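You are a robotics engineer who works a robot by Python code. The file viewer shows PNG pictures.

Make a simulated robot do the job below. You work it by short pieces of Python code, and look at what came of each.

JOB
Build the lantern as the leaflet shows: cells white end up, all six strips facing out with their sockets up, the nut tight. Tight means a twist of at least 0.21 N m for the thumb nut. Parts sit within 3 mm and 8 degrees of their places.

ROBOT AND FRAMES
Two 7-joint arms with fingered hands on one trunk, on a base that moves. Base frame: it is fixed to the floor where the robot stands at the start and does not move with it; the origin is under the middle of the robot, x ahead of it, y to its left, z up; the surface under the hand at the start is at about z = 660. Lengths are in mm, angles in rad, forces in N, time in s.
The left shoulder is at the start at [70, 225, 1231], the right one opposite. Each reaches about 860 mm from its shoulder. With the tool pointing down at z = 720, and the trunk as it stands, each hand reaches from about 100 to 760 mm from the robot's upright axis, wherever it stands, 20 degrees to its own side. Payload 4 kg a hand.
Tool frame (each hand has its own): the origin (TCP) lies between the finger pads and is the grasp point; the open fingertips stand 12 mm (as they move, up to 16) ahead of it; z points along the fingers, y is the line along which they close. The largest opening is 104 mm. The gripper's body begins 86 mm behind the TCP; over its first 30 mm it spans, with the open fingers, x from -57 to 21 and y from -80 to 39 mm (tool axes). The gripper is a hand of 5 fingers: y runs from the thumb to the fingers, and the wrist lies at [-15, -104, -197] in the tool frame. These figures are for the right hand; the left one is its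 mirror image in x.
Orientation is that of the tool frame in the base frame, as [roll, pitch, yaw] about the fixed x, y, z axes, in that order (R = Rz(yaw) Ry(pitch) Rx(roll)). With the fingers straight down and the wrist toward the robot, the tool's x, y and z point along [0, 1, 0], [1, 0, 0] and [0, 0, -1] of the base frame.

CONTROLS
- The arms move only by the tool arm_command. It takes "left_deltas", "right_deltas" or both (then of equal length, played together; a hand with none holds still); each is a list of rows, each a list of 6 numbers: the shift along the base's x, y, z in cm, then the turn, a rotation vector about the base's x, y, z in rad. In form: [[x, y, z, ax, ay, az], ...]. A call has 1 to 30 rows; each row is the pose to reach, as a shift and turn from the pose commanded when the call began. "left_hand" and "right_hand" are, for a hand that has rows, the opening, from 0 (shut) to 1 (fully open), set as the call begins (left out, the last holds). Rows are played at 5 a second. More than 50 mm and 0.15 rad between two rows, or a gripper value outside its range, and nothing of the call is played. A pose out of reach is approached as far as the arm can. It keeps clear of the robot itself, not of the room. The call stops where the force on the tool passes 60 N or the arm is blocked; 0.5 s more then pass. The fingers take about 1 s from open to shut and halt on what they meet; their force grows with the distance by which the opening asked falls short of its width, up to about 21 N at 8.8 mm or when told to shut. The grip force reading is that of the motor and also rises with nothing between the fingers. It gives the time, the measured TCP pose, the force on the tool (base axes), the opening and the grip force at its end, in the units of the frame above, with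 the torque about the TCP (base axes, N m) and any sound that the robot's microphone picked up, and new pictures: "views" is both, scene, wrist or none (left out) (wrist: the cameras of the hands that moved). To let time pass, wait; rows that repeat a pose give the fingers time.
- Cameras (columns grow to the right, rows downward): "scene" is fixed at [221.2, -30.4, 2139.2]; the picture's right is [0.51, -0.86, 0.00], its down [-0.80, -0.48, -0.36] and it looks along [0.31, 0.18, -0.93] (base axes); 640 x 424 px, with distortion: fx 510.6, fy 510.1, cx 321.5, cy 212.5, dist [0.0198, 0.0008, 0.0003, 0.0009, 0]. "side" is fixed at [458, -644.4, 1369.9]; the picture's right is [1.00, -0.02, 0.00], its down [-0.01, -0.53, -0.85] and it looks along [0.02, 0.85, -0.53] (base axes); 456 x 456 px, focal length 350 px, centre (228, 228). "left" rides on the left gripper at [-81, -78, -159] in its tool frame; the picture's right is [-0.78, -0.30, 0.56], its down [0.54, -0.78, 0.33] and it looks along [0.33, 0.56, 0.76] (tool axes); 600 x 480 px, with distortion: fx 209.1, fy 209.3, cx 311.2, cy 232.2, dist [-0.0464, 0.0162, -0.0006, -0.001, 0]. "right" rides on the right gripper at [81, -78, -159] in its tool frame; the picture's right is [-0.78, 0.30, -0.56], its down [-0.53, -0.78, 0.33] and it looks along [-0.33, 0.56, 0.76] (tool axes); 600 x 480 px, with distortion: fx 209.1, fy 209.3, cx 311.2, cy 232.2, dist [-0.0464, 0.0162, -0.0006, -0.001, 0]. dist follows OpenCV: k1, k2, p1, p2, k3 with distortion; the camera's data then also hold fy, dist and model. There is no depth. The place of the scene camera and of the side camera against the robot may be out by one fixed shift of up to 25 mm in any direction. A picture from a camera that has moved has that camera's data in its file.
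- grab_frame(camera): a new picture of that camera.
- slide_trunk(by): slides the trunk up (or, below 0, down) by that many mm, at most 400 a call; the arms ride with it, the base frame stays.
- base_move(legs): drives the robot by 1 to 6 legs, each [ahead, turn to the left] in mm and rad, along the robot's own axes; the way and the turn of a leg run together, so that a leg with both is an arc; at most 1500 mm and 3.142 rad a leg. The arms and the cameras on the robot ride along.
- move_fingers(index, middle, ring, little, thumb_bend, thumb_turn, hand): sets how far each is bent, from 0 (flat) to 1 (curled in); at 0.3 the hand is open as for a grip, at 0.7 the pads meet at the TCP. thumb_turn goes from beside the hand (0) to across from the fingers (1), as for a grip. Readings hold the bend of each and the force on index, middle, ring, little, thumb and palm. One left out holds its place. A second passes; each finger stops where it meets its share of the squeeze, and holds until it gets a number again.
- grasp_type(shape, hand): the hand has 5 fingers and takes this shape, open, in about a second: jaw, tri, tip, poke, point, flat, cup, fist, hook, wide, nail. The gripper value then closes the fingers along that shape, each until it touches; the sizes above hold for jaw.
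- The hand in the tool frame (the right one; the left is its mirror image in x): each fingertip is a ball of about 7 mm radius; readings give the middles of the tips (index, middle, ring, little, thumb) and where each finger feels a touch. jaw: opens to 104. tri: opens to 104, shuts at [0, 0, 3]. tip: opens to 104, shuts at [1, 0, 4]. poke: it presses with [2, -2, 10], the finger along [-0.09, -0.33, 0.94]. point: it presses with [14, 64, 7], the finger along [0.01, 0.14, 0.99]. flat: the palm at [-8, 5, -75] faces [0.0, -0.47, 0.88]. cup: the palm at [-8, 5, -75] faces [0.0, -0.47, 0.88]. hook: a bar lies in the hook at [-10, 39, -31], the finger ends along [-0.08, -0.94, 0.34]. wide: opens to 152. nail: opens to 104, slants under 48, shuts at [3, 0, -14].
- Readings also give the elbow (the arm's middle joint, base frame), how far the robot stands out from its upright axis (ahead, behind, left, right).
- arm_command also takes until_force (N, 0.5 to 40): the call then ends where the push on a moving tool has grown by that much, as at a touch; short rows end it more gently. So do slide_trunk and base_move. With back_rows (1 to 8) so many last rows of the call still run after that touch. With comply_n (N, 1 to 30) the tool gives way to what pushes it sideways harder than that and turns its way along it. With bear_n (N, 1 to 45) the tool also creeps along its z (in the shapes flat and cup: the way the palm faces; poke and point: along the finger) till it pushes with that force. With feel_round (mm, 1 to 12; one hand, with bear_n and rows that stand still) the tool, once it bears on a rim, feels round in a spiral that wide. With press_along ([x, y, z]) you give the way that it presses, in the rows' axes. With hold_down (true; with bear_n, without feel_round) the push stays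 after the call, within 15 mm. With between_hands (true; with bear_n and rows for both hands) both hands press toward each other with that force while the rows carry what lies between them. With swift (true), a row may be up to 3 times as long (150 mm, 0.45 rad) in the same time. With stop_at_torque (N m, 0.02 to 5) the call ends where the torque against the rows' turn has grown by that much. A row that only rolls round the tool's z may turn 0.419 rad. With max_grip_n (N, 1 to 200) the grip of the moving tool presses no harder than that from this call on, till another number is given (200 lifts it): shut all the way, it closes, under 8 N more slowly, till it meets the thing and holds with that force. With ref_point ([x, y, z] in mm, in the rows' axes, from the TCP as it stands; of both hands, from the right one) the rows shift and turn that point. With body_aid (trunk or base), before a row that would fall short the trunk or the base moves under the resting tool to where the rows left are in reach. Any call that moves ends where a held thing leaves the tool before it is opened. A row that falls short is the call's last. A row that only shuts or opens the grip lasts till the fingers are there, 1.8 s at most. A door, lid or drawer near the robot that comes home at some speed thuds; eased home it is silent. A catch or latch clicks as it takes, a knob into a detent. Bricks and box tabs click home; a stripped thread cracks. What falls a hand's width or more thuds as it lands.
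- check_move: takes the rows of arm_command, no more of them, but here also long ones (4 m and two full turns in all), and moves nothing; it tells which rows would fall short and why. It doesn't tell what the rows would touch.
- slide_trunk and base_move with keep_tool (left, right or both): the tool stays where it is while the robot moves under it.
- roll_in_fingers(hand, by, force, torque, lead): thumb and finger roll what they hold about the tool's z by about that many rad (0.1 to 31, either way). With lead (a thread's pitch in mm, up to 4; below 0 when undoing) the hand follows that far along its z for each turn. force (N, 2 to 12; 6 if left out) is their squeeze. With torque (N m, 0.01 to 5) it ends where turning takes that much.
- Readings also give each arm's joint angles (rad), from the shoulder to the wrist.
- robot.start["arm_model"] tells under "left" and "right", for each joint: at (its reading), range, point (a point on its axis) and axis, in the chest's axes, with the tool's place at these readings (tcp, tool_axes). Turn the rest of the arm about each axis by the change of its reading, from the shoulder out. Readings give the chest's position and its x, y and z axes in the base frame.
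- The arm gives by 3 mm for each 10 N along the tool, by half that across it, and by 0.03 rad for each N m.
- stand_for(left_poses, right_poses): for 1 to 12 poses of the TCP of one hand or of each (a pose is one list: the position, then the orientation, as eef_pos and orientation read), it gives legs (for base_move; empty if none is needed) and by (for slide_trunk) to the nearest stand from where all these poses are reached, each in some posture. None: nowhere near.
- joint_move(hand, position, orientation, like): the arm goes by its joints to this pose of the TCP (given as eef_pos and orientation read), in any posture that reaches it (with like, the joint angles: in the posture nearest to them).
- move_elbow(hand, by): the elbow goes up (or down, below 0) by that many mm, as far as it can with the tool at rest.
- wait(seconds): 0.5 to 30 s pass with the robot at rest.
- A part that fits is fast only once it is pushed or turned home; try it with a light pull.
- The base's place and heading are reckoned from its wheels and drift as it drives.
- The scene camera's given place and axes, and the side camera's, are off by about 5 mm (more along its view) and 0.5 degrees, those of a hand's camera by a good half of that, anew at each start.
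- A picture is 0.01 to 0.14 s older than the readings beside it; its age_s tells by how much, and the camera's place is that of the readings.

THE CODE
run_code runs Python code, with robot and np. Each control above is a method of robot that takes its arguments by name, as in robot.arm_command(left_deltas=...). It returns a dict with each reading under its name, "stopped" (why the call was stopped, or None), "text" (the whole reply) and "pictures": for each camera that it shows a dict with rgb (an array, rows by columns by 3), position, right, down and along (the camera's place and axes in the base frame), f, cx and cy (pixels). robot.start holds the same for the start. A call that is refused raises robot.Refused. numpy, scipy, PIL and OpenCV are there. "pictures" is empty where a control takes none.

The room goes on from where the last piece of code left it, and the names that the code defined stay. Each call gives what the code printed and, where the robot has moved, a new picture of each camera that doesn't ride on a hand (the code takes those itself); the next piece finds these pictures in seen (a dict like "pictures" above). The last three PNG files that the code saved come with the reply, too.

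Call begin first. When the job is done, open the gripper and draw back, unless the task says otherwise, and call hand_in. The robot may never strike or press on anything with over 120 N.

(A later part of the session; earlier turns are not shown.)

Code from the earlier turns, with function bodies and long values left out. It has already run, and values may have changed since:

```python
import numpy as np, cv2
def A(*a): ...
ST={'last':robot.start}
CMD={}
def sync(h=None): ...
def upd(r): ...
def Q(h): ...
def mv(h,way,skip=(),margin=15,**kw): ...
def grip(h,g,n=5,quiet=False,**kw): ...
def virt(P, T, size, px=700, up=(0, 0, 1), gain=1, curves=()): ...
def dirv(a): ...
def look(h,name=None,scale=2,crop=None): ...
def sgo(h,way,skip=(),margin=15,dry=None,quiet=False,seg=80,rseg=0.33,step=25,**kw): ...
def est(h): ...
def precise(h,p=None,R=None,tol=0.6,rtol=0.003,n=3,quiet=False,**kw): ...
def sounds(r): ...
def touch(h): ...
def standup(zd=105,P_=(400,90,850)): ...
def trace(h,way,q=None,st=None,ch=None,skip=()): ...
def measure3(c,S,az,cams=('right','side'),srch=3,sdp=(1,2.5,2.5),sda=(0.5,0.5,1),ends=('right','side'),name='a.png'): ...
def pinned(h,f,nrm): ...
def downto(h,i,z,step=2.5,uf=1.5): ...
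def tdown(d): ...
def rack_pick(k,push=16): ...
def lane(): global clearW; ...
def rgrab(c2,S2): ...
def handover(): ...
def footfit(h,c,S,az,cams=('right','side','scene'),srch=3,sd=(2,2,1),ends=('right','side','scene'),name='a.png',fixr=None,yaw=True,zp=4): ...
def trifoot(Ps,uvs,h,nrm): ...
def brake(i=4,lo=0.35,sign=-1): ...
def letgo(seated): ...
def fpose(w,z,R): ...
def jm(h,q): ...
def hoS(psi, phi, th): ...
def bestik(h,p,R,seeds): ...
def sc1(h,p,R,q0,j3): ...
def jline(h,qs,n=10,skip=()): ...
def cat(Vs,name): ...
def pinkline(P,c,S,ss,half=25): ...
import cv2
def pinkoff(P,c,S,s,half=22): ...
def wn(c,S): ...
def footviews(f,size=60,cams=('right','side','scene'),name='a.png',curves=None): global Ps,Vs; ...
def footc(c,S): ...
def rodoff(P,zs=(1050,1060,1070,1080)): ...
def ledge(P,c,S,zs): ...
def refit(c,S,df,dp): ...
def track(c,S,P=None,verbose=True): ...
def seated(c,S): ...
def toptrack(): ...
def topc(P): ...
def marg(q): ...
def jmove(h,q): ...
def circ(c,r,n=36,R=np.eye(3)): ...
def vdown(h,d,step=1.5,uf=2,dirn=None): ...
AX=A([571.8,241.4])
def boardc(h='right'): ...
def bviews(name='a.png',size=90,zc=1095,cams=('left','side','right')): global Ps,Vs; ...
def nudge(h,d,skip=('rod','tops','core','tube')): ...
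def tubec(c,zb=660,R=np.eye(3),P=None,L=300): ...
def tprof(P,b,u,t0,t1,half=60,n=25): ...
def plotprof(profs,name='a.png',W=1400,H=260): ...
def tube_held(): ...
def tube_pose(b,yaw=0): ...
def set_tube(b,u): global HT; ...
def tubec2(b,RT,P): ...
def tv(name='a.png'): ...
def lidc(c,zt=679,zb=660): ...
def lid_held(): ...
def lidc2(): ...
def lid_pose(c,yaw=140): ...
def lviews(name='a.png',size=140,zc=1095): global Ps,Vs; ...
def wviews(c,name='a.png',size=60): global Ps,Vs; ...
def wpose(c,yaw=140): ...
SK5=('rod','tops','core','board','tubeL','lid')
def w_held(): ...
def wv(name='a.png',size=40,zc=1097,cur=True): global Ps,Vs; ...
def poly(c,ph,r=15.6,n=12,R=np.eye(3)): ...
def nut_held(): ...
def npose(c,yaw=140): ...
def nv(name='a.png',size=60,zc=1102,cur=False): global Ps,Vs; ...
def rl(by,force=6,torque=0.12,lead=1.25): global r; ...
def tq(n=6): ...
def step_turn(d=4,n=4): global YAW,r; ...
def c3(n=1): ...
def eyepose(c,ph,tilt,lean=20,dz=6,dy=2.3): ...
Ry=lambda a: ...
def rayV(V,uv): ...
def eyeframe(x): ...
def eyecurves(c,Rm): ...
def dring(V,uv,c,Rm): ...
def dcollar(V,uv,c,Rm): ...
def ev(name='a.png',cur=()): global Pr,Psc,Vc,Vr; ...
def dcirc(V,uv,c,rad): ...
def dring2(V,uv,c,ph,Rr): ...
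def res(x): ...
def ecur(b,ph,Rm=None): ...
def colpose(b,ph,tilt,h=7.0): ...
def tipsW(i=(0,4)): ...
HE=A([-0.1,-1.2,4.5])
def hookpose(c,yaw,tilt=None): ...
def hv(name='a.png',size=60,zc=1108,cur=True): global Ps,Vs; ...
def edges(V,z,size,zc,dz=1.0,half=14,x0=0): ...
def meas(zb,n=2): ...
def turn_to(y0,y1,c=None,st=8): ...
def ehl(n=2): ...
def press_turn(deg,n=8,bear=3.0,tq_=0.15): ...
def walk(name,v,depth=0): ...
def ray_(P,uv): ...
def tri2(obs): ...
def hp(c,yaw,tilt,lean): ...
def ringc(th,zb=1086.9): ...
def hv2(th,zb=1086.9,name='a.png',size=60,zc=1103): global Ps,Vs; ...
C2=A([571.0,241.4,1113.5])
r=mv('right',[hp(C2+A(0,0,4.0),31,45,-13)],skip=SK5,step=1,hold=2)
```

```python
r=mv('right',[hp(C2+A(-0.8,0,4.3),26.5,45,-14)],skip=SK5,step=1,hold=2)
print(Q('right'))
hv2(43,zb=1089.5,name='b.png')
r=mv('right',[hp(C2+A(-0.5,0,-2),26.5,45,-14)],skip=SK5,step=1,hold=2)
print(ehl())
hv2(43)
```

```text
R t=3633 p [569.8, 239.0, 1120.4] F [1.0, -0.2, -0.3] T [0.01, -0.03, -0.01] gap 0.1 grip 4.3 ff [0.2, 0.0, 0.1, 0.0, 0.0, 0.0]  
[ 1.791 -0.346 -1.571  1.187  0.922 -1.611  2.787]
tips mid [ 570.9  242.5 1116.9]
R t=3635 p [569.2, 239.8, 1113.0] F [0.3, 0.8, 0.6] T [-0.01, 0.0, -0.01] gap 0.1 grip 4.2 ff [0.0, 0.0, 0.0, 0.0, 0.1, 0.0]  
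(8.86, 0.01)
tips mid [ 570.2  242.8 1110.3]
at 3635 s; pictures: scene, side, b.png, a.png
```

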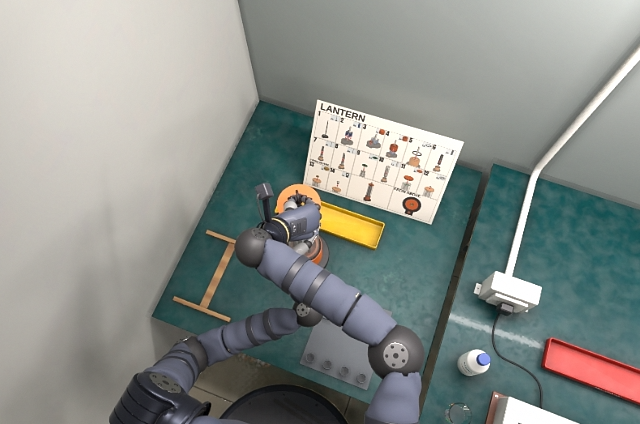

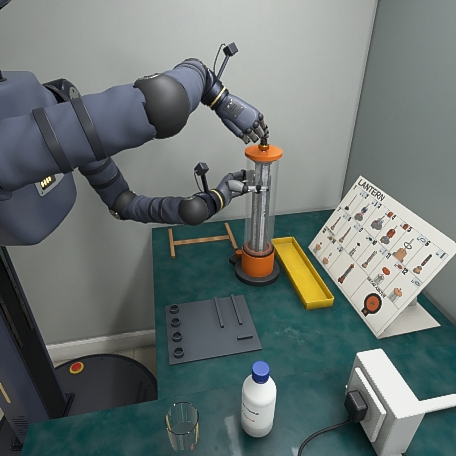

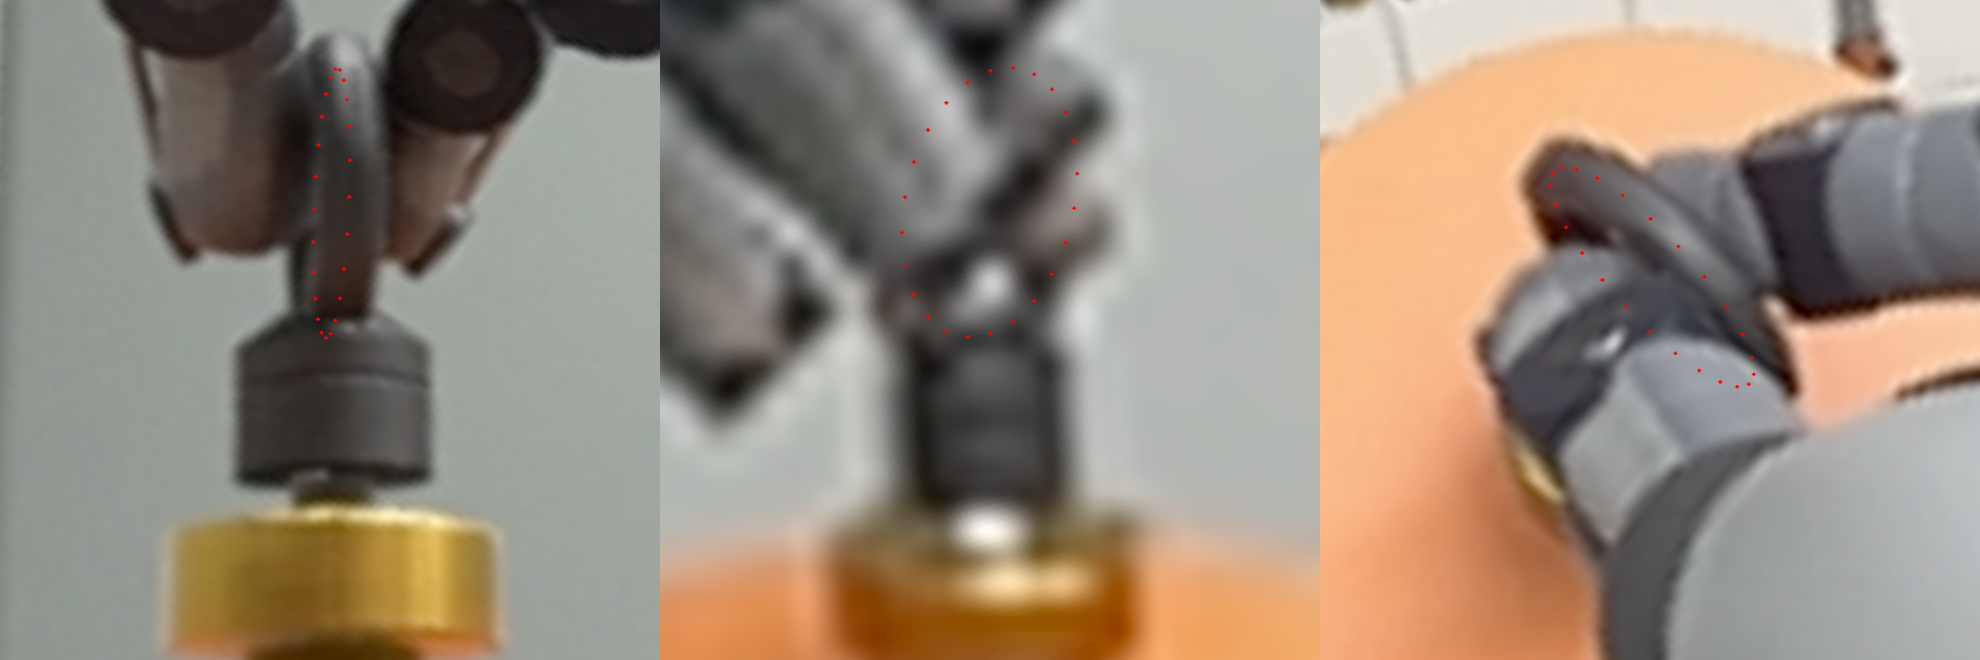

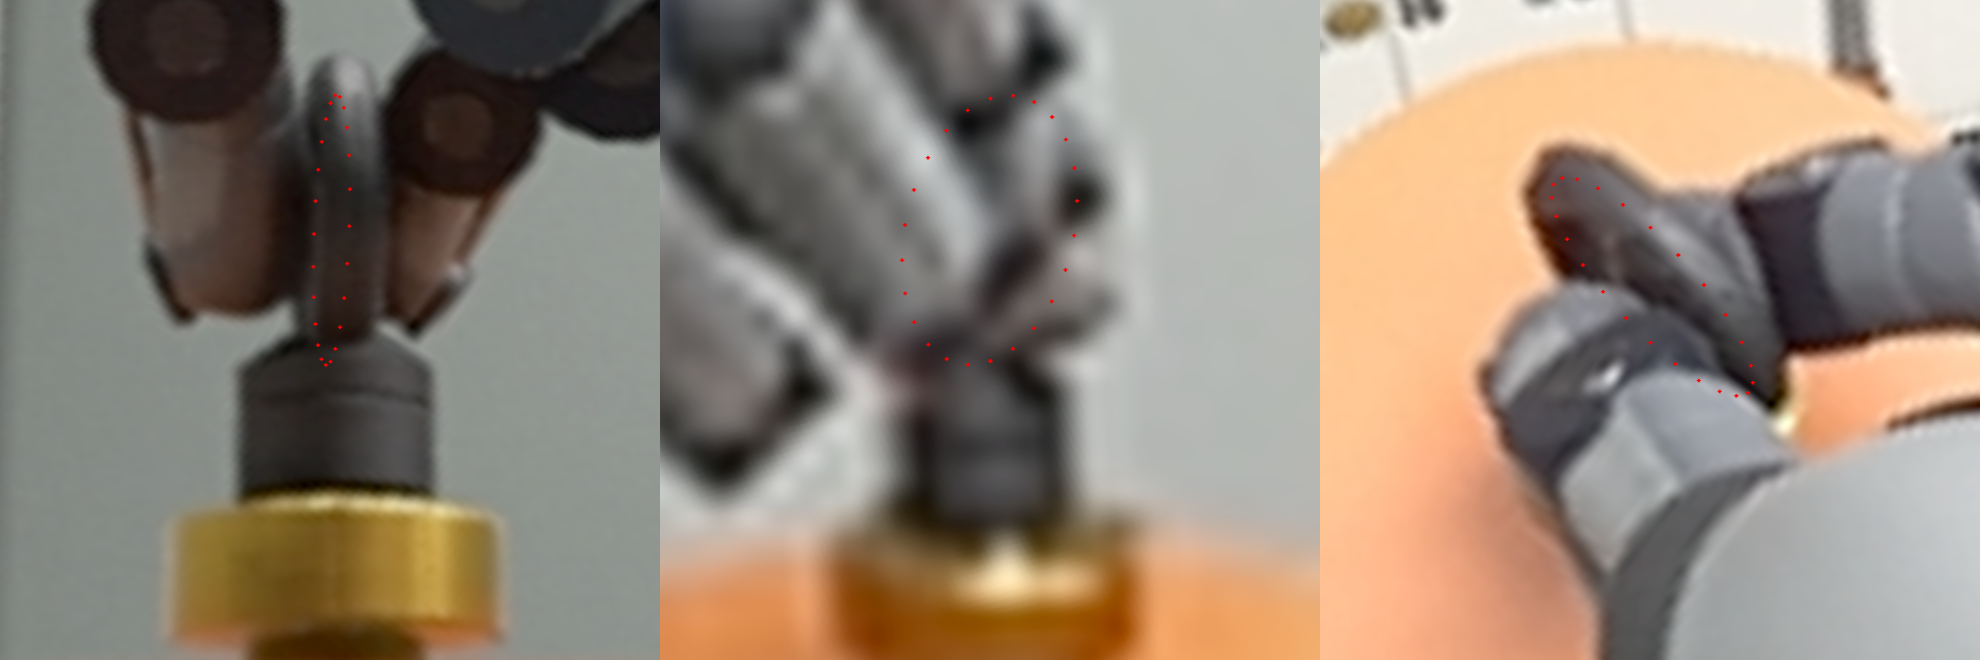

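```python
C3=A([571.3,241.3,1111.0])
r=mv('right',[hp(C3,32,45,-10),hp(C3,38,45,-4)],skip=SK5,step=1,hold=2)
precise('right',*hp(C3,38,45,-4),skip=SK5,tol=0.6)
r=grip('right',0.0,max_grip_n=10)
hv2(43,name='b.png')
r=vdown('right',6,step=0.4,uf=1.8)
def push(N,n=8):
    sync('right')
    r=robot.arm_command(right_deltas=[[0,0,0,0,0,0]]*n,bear_n=N,press_along=[0,0,-1]); upd(r); sync('right'); pe,Re=est('right')
    print(N,(pe+Re@HE).round(1),r.get('right_mean force'),r['right_ft_force'],r['right_finger forces'],r['right_fingertips'][0],r['right_fingertips'][4],r['stopped'],sounds(r),ehl())
    return r
r=push(5)
hv2(43)
```

```text
R t=3636 p [569.4, 238.5, 1113.0] F [0.5, 0.5, 0.6] T [-0.03, -0.01, -0.03] gap 0.1 grip 3.3 ff [0.0, 0.0, 0.0, 0.1, 0.0, 0.0]  
precise right 2 [ 569.8  238.2 1114.2] err [ 0.3  -0.45  0.54] [-0.11  0.14  0.07]
R t=3640 p [570.4, 237.2, 1115.2] F [-1.0, 0.0, -0.2] T [0.0, -0.01, -0.03] gap 0.1 grip 9.9 ff [0.0, 0.0, 0.0, 0.1, 0.1, 0.0]  
tips mid [ 571.6  240.8 1111.5]
vdown [ 570.5  238.3 1114. ] F [-0.4, 1.5, 1.1] ff [0.0, 0.0, 0.0, 0.0, 0.1, 0.0] stopped in row 7 (right hand): the force on the tool changed by as much as was asked; the commanded pose now lies on the row's line, as far along as the tool got []
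5 [ 571.5  242.  1110.8] [-0.84, 0.55, 4.11] [-2.4, 0.8, 4.4] [0.0, 0.1, 0.1, 0.1, 0.1, 0.0] [2.4, 3.0, 4.6] [-9.4, -5.7, 2.9] None [] (7.42, 0.04)
tips mid [ 571.5  242.  1110.8]
at 3644 s; pictures: scene, side, b.png, a.png
```

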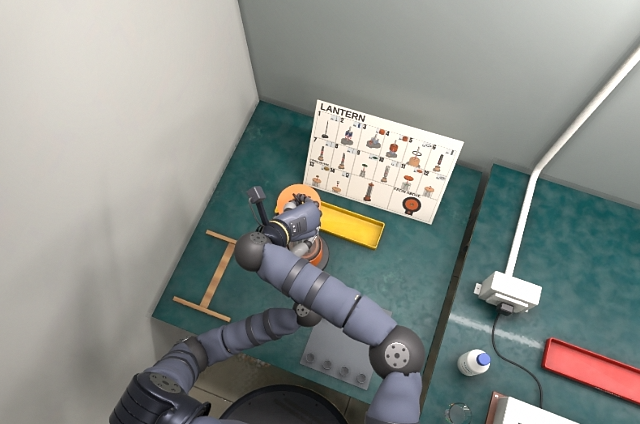

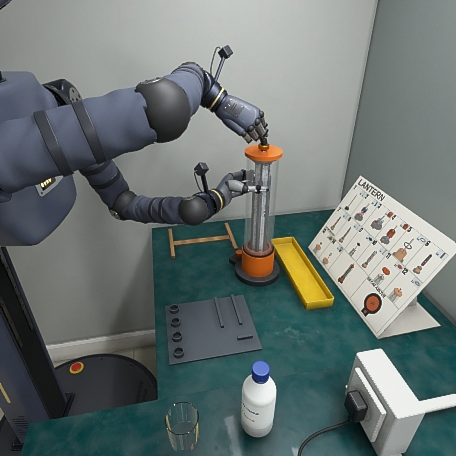

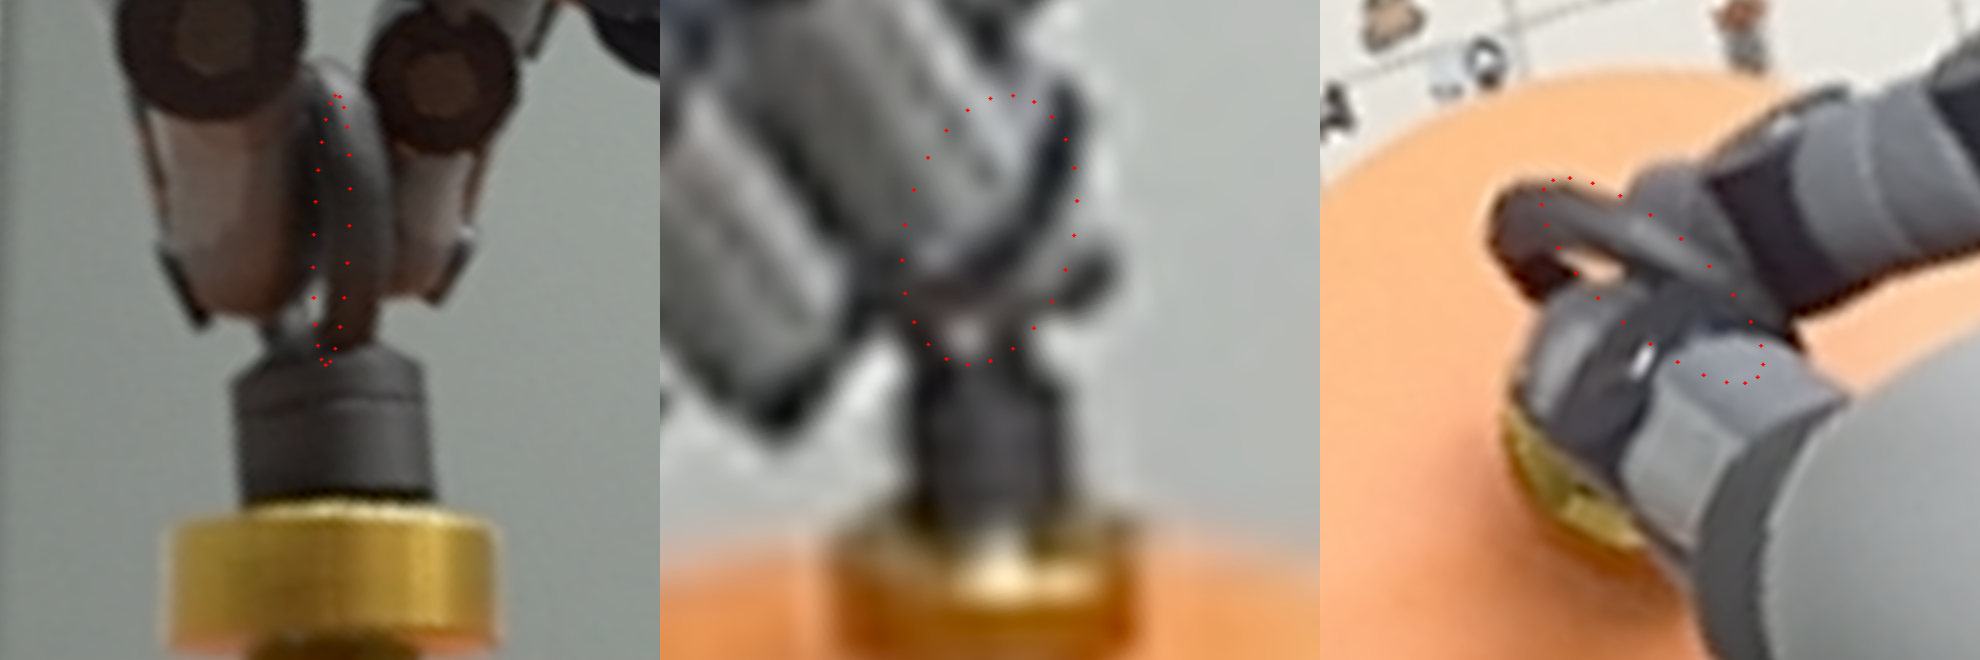

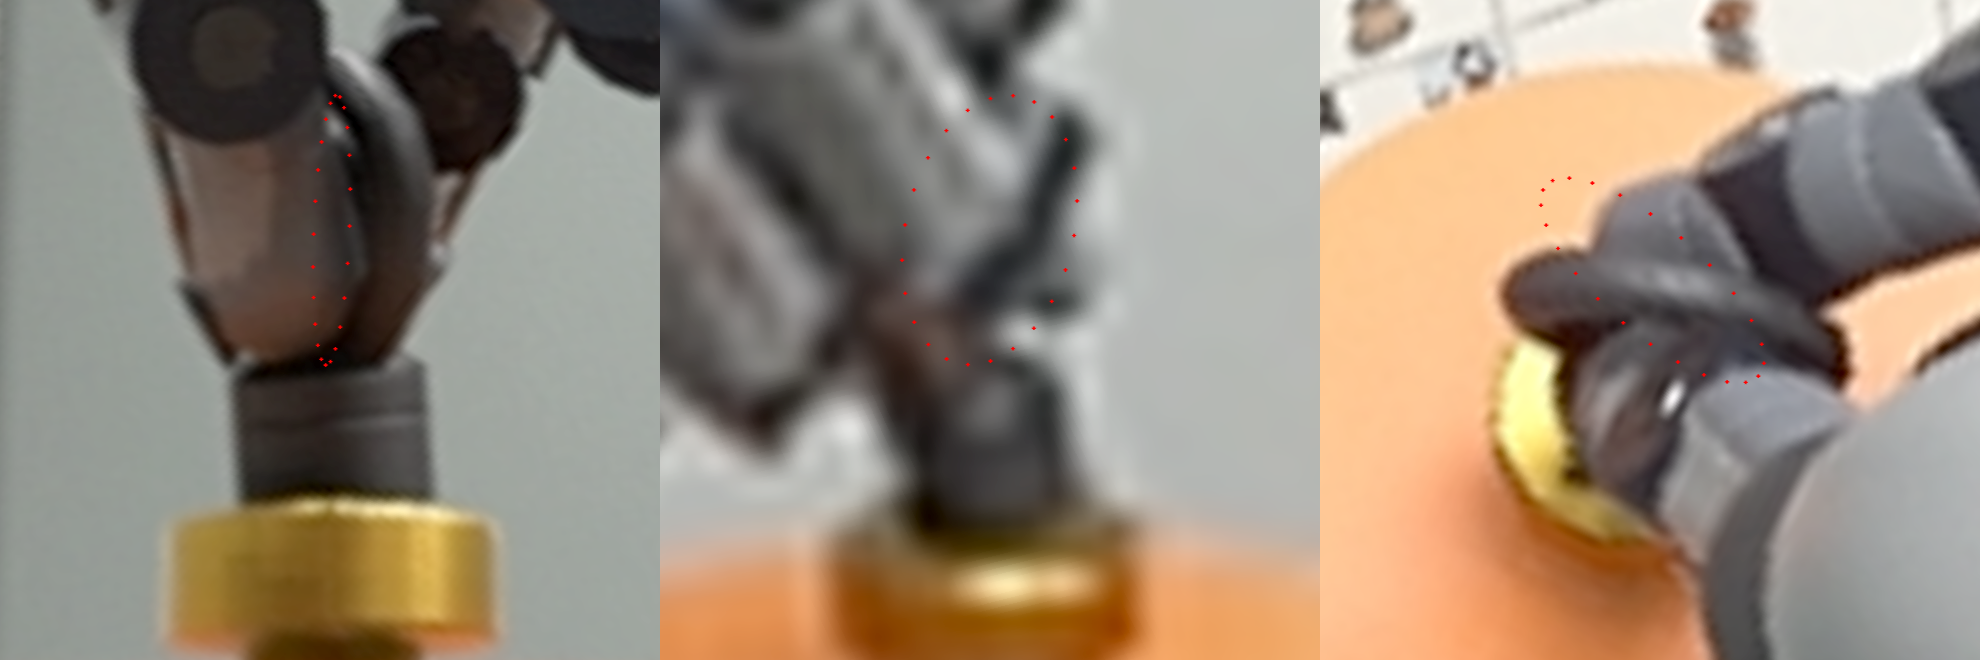

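```python
sync('right'); p,R=CMD['right']
r=mv('right',[(p+A(0,0,2.0),R)],skip=SK5,step=1,hold=1)
r=grip('right',0.08,max_grip_n=4); print(touch('right')[1]); 
hv2(43,name='b.png')
r=grip('right',0.28); print(touch('right')[1],ehl())
hv2(43)
```

```text
R t=3645 p [570.7, 239.3, 1114.7] F [-1.2, 2.2, 2.4] T [0.05, 0.07, 0.02] gap 0.1 grip 9.6 ff [0.0, 0.0, 0.1, 0.0, 0.0, 0.0]  
R t=3646 p [570.5, 237.0, 1112.6] F [0.0, -0.8, -0.5] T [0.0, 0.01, 0.02] gap 6.8 grip 0.1 ff [0.1, 0.0, 0.1, 0.0, 0.0, 0.0]  
[[2.3, 8.0, 4.8], [-9.8, -2.3, -46.2], [-25.0, -7.0, -54.6], [-36.6, -7.6, -62.3], [0.3, -11.9, 3.3]]
tips mid [ 571.8  240.9 1110. ]
R t=3651 p [570.6, 236.9, 1112.5] F [0.9, -0.2, -0.7] T [0.01, 0.02, -0.01] gap 25.6 grip 0.0 ff [0.0, 0.1, 0.0, 0.0, 0.0, 0.1]  
[[1.6, 15.7, 2.8], [-8.4, -1.0, -44.8], [-25.0, -7.0, -54.6], [-36.6, -7.6, -62.3], [0.7, -22.0, 3.3]] (8.92, 0.0)
tips mid [ 571.9  240.9 1109.9]
at 3651 s; pictures: scene, side, b.png, a.png
```

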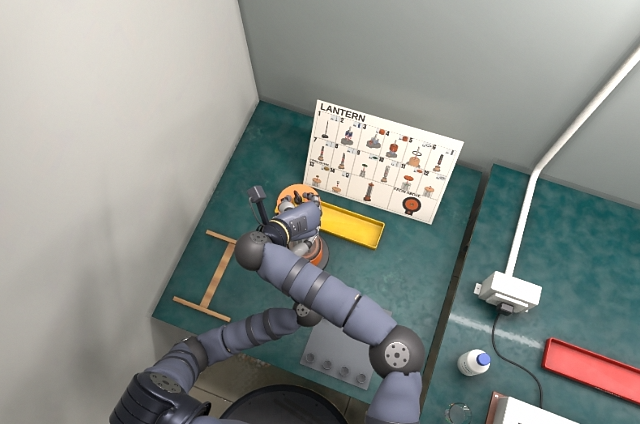

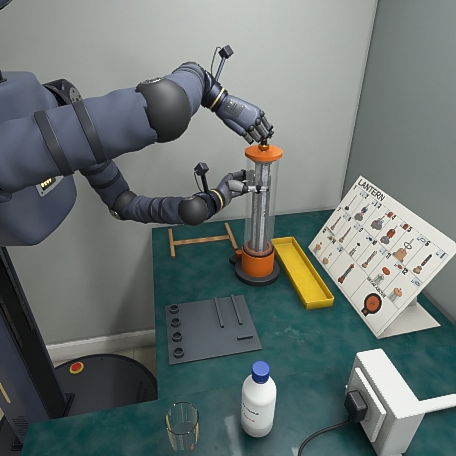

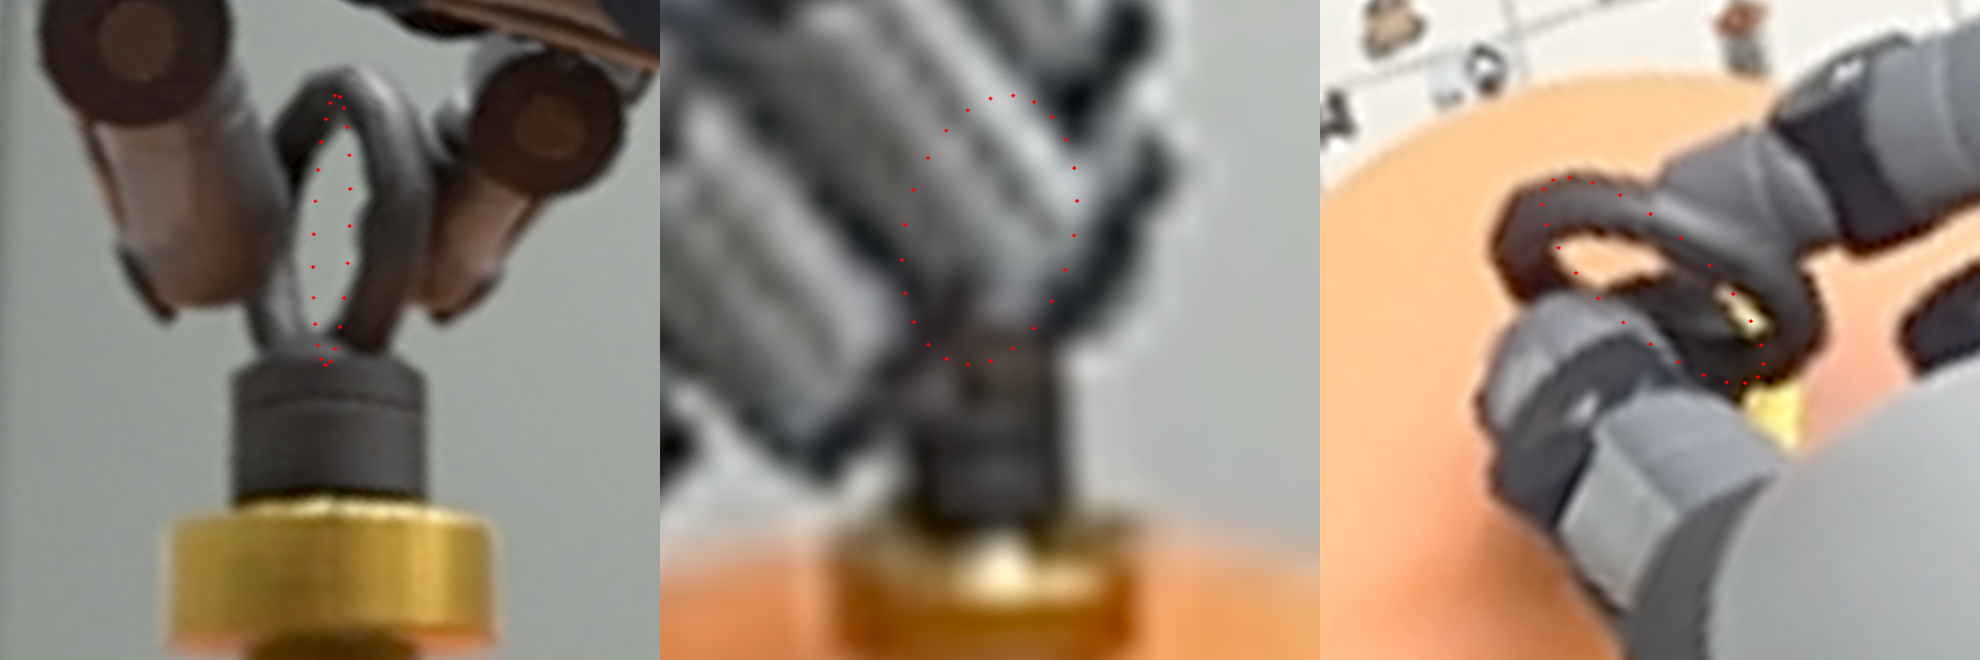

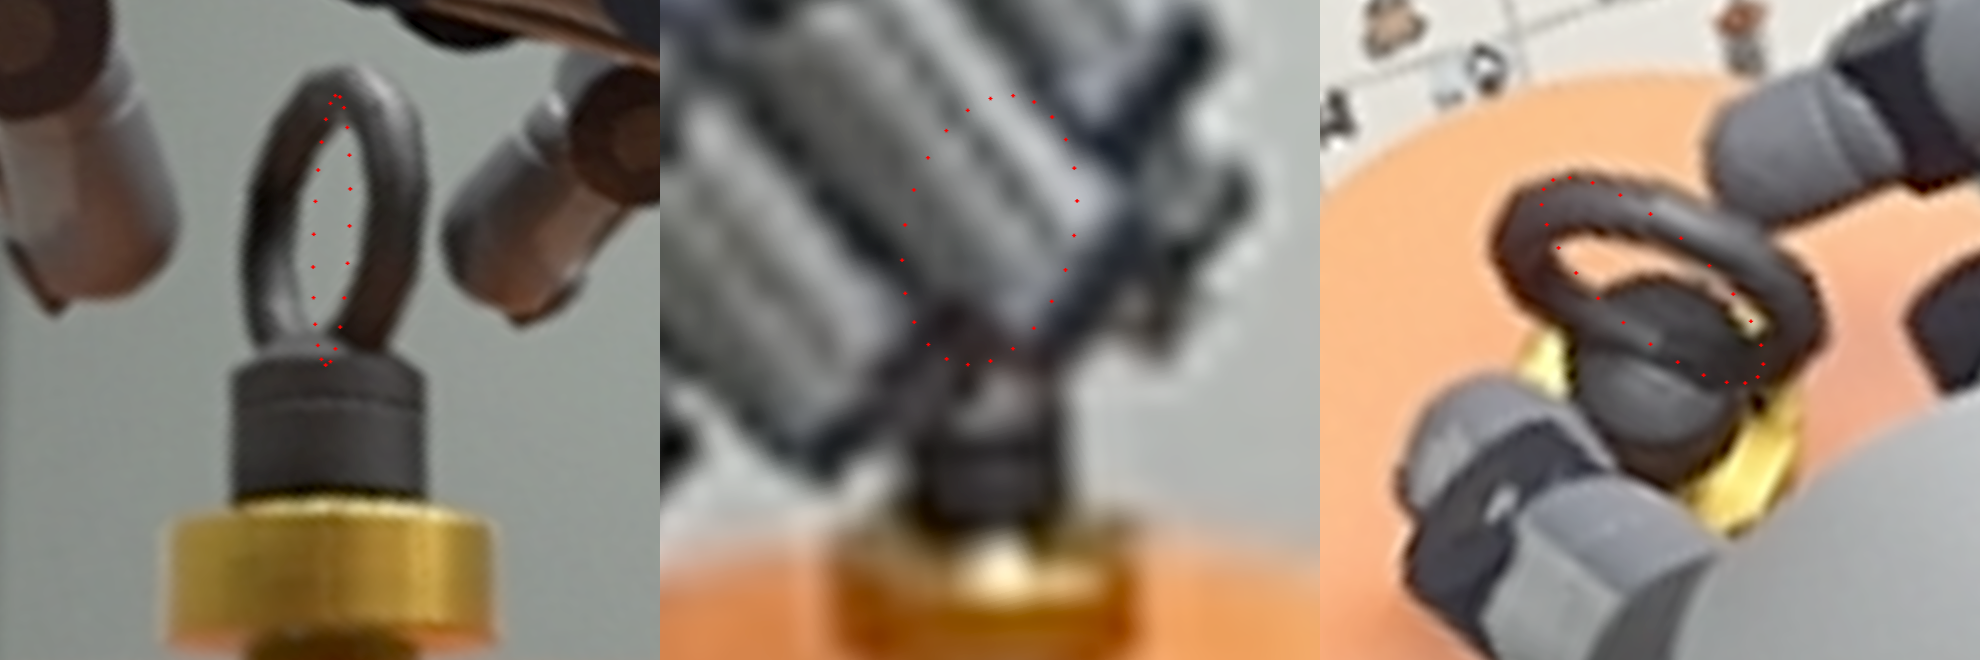

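```python
def ringang(n=2):
    o=[]
    for i in range(n):
        V=virt(look('left'),A([*AX,1112.3]),40,px=800); g=V['rgb'].astype(float).mean(2)[370:430].mean(0)
        g=cv2.GaussianBlur(g[None],(0,0),2)[0]; o.append(g)
    return np.mean(o,0)
r=grip('right',0.36); sync('right'); R=CMD['right'][1]
TI=A(ST['last']['right_fingertips'][0]); print(TI,tipsW().round(1))
AXH=A([571.3,241.3,1112.3])
def idx_pose(th,clear):
    c=AXH-12.4*dirv(th)-(9.6+clear)*dirv(th+90); return c-R@TI,R
p1=idx_pose(63,4); print(p1[0].round(1),CMD['right'][0].round(1))
d=sgo('right',[p1,idx_pose(43,0)],skip=SK5,dry=(Q('right'),CMD['right'],None))
r=mv('right',[p1],skip=SK5,step=2,hold=2)
hv2(63,name='b.png')
r=mv('right',[idx_pose(60,0),idx_pose(53,0)],skip=SK5,step=0.7,hold=2)
print(tipsW().round(1))
hv2(53)
```

```text
R t=3657 p [570.6, 236.9, 1112.5] F [-0.6, -0.8, 0.3] T [-0.03, -0.03, -0.03] gap 33.2 grip 0.0 ff [0.0, 0.0, 0.0, 0.0, 0.0, 0.0]  
[ 2.2 22.8  3.6] [[ 588.4  223.3 1110.9]
 [ 554.4  258.6 1111.2]]
[ 559.8  238.6 1114.4] [ 570.6  236.9 1112.5]
dry [ 551.  240. 1114.] (74.9, 'arm') 0.003 elbow moves [] [ 1.77 -0.34 -1.57  1.27  0.84 -1.66  2.72] elbow [ 367.  -95. 1247.] arm/body 164 178
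R t=3659 p [560.1, 238.4, 1115.3] F [0.4, 0.0, -0.1] T [-0.01, 0.01, 0.02] gap 34.0 grip 0.1 ff [0.0, 0.0, 0.0, 0.0, 0.0, 0.0]  
tips mid [ 561.3  242.1 1112. ]
R t=3661 p [553.9, 241.6, 1114.6] F [0.0, -0.5, -0.2] T [0.02, 0.02, 0.01] gap 34.5 grip 0.1 ff [0.1, 0.1, 0.1, 0.0, 0.0, 0.0]  
[[ 571.7  225.3 1111. ]
 [ 537.2  262.3 1113.1]]
tips mid [ 554.7  244.5 1111.8]
at 3661 s; pictures: scene, side, b.png, a.png
```

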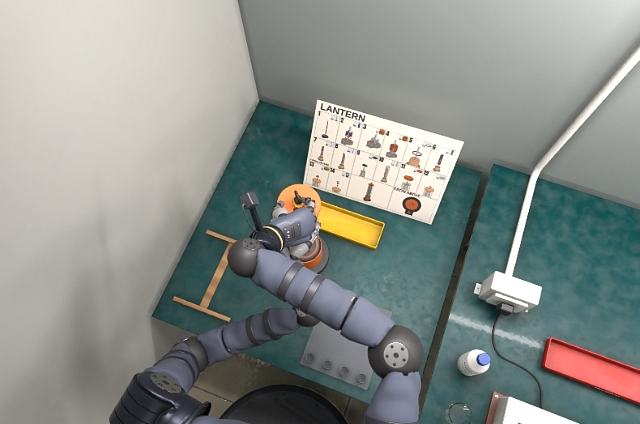

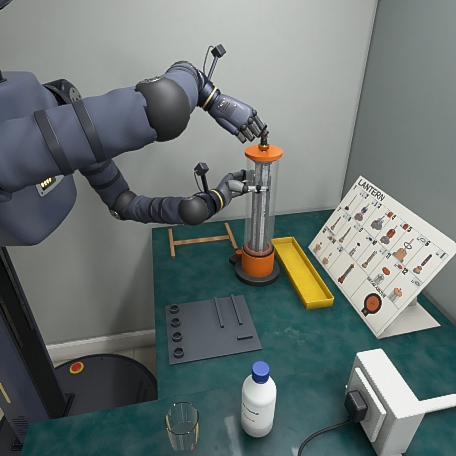

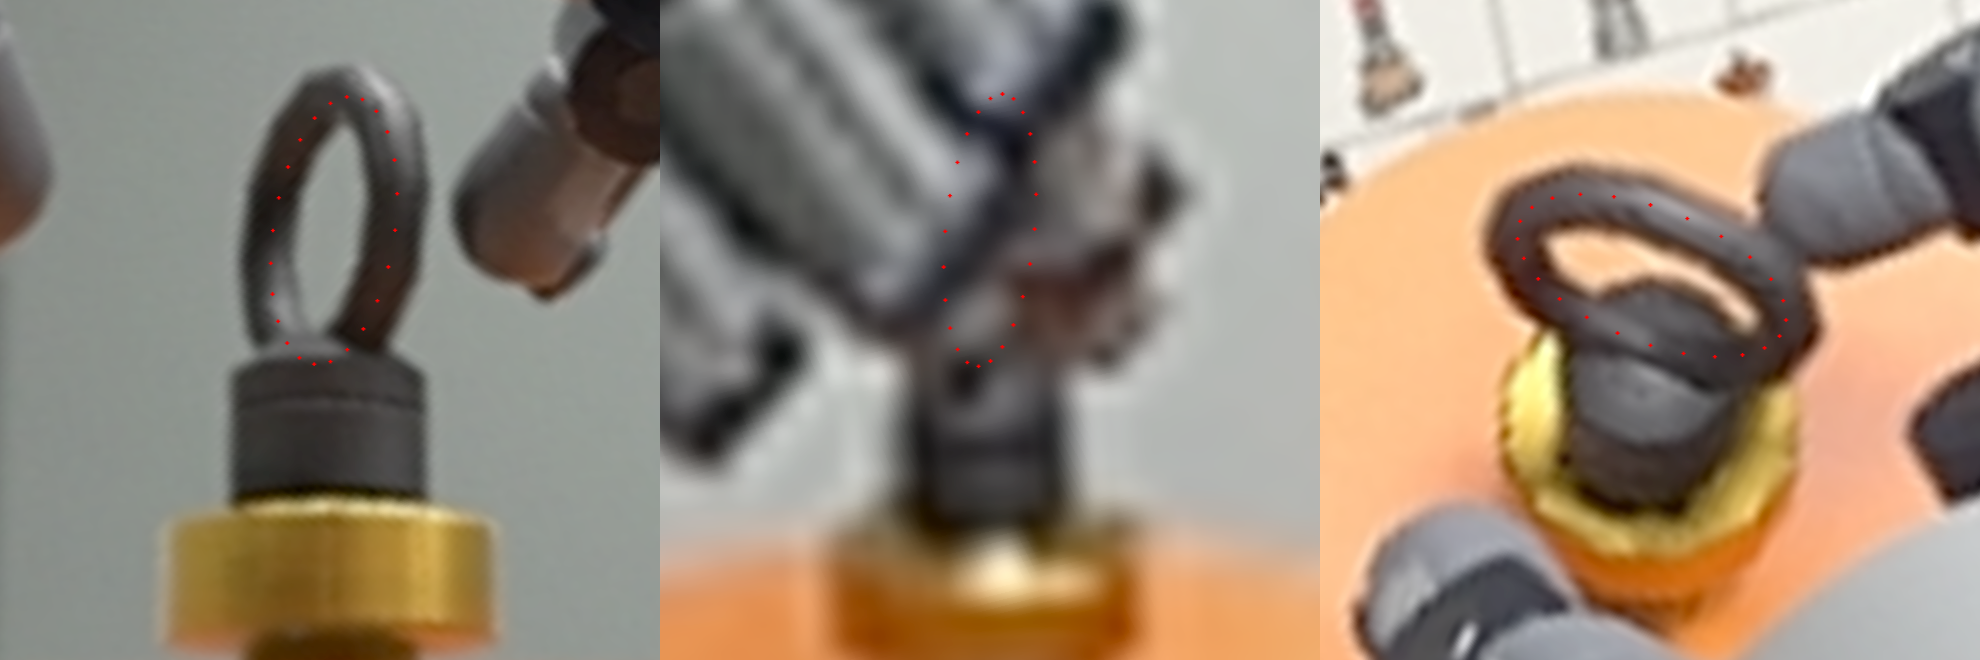

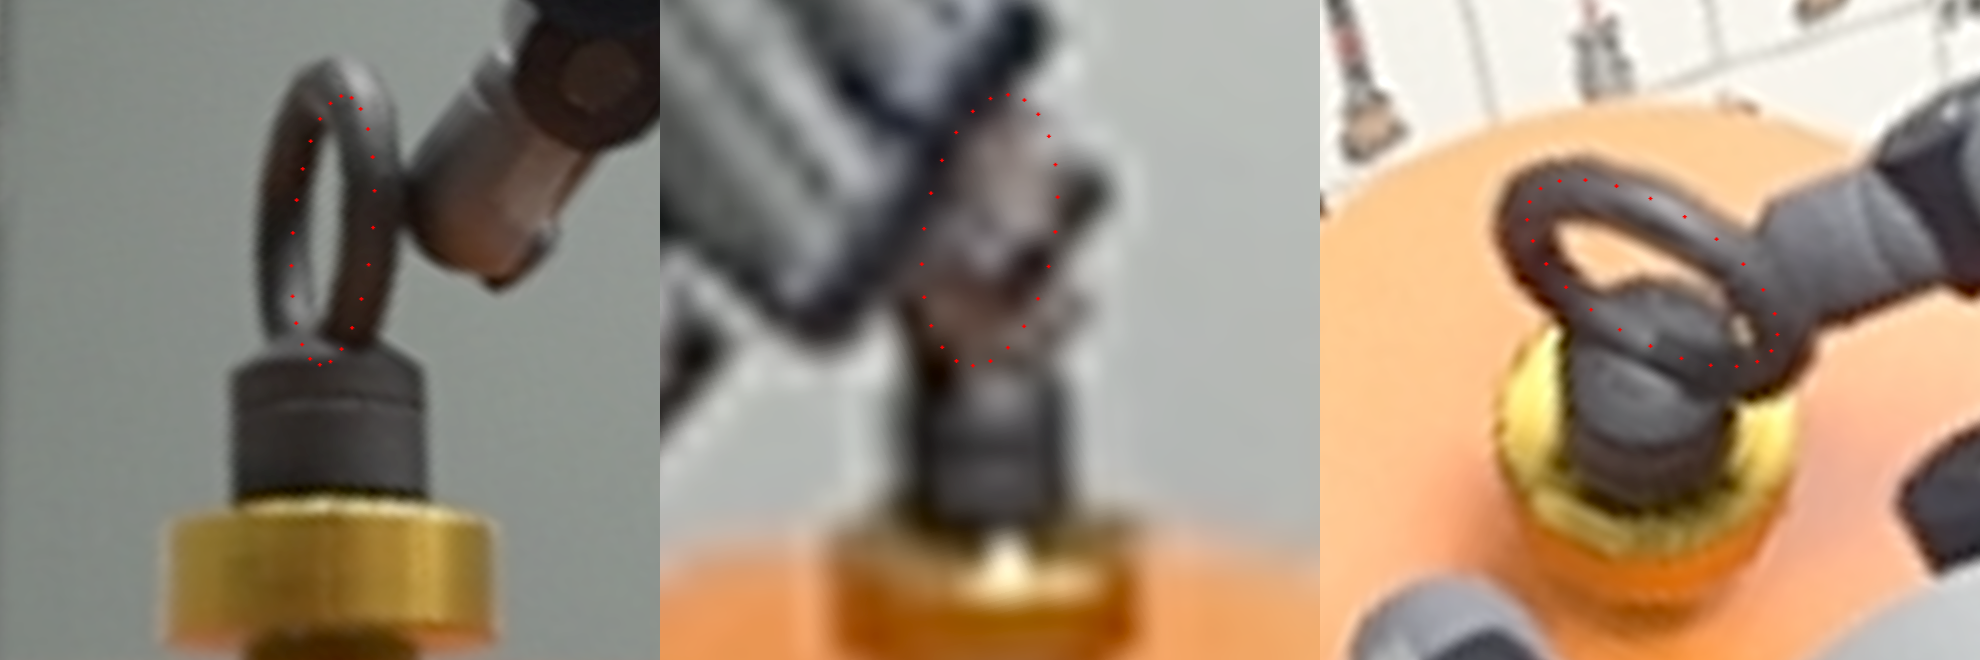

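```python
r=mv('right',[idx_pose(48,0),idx_pose(42.5,0)],skip=SK5,step=0.7,hold=2)
print(tipsW().round(1))
r=mv('right',[idx_pose(42.5,6)],skip=SK5,step=1.5,hold=2)
print(ehl())
hv2(43)
```

```text
R t=3663 p [551.3, 241.3, 1114.4] F [-0.2, -0.4, -0.5] T [0.02, 0.04, -0.01] gap 35.0 grip 0.0 ff [0.0, 0.1, 0.1, 0.1, 0.0, 0.0]  
[[ 570.   225.2 1110.5]
 [ 535.5  262.2 1112.7]]
R t=3664 p [554.1, 236.9, 1114.8] F [-0.6, -0.2, -0.7] T [0.03, -0.01, -0.01] gap 35.0 grip 0.1 ff [0.0, 0.0, 0.1, 0.1, 0.0, 0.0]  
(9.01, 0.0)
tips mid [ 555.6  240.  1111.7]
at 3664 s; pictures: scene, side, a.png
```

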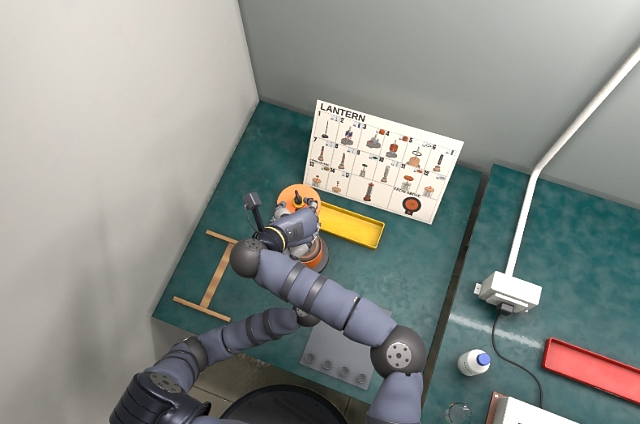

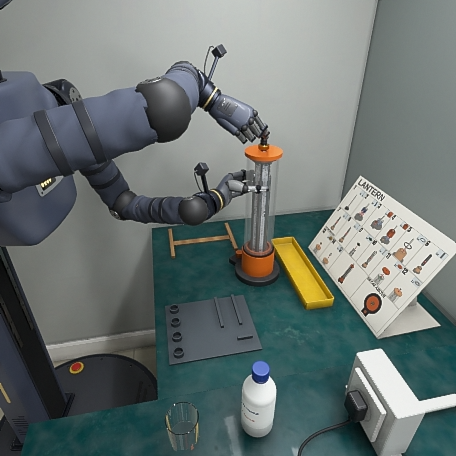

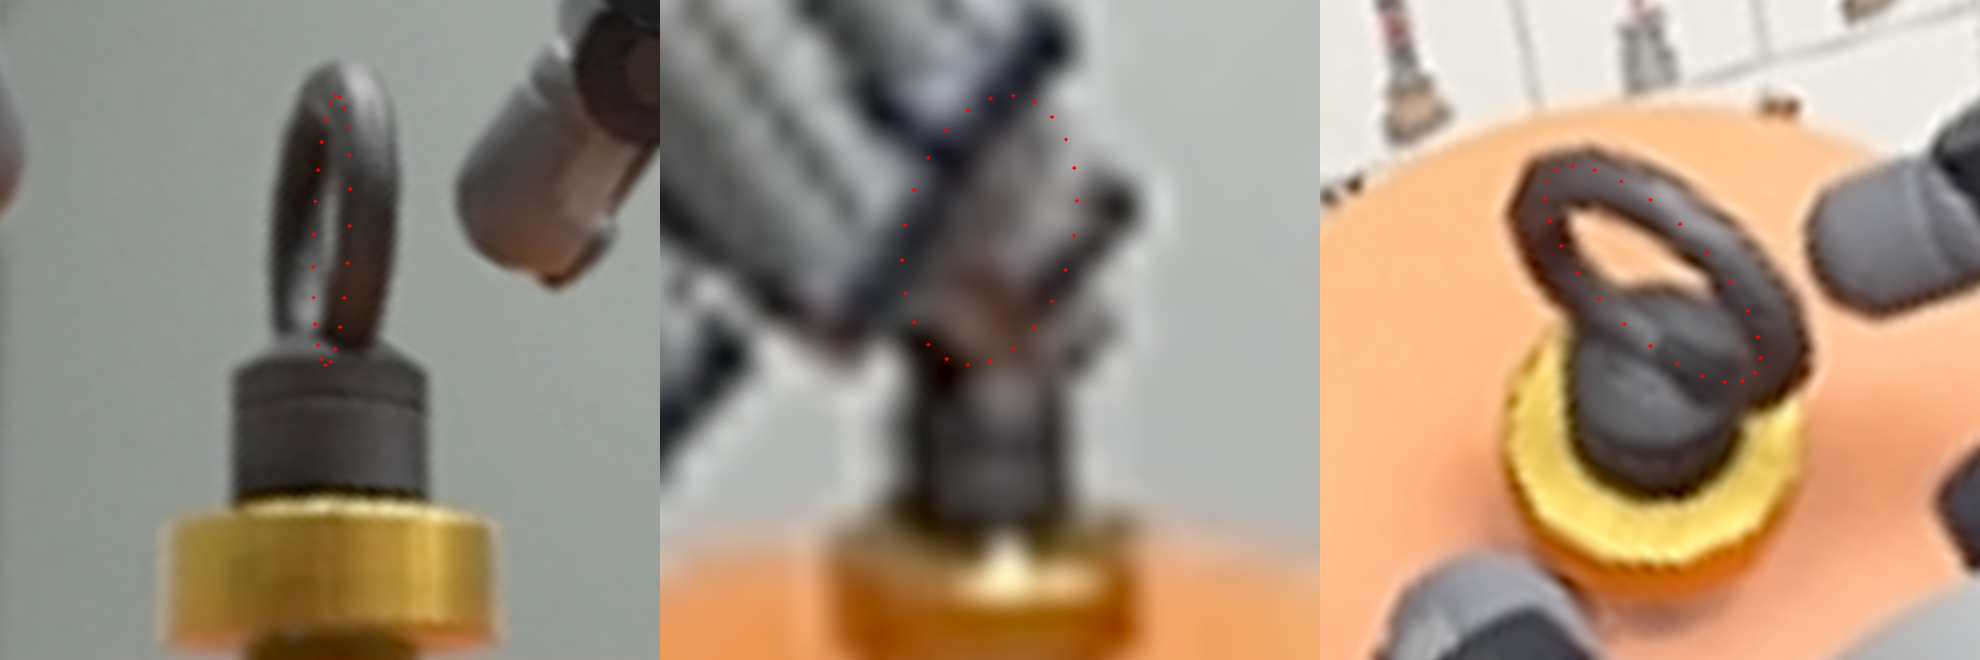

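```python
def ringw():
    V=virt(look('left'),A([*AX,1112.3]),40,px=800); g=V['rgb'].astype(float).mean(2)[380:420].mean(0)
    g=cv2.GaussianBlur(g[None],(0,0),2)[0]; bg=np.median(np.r_[g[200:240]]); m=g<bg-28
    i=400
    idx=np.where(m[230:570])[0]+230
    l,r_=idx.min(),idx.max(); w=(r_-l)/20
    return round(w,1),round((l+r_)/40-20,1),round(36.4+np.degrees(np.arcsin(np.clip((w-5.2)/24.8,0,1))),1)
print(ringw())
r=mv('right',[idx_pose(42,0),idx_pose(35,0)],skip=SK5,step=0.7,hold=2)
print(tipsW().round(1))
r=mv('right',[idx_pose(35,9)],skip=SK5,step=1.5,hold=2)
print(ehl(),ringw())
hv2(43)
```

```text
(np.float64(12.2), np.float64(0.3), np.float64(52.7))
R t=3667 p [548.1, 242.4, 1116.8] F [1.0, -0.2, 0.3] T [0.01, -0.02, 0.01] gap 35.5 grip 0.1 ff [0.0, 0.0, 0.0, 0.0, 0.0, 0.1]  
[[ 567.6  225.3 1112.6]
 [ 532.   263.3 1113.9]]
R t=3669 p [554.8, 235.2, 1115.3] F [-0.5, 0.5, -0.6] T [-0.02, 0.02, 0.03] gap 35.6 grip 0.1 ff [0.0, 0.1, 0.1, 0.1, 0.0, 0.0]  
(9.0, 0.02) (np.float64(10.0), np.float64(0.1), np.float64(47.6))
tips mid [ 555.3  238.3 1112.5]
at 3669 s; pictures: scene, side, a.png
```

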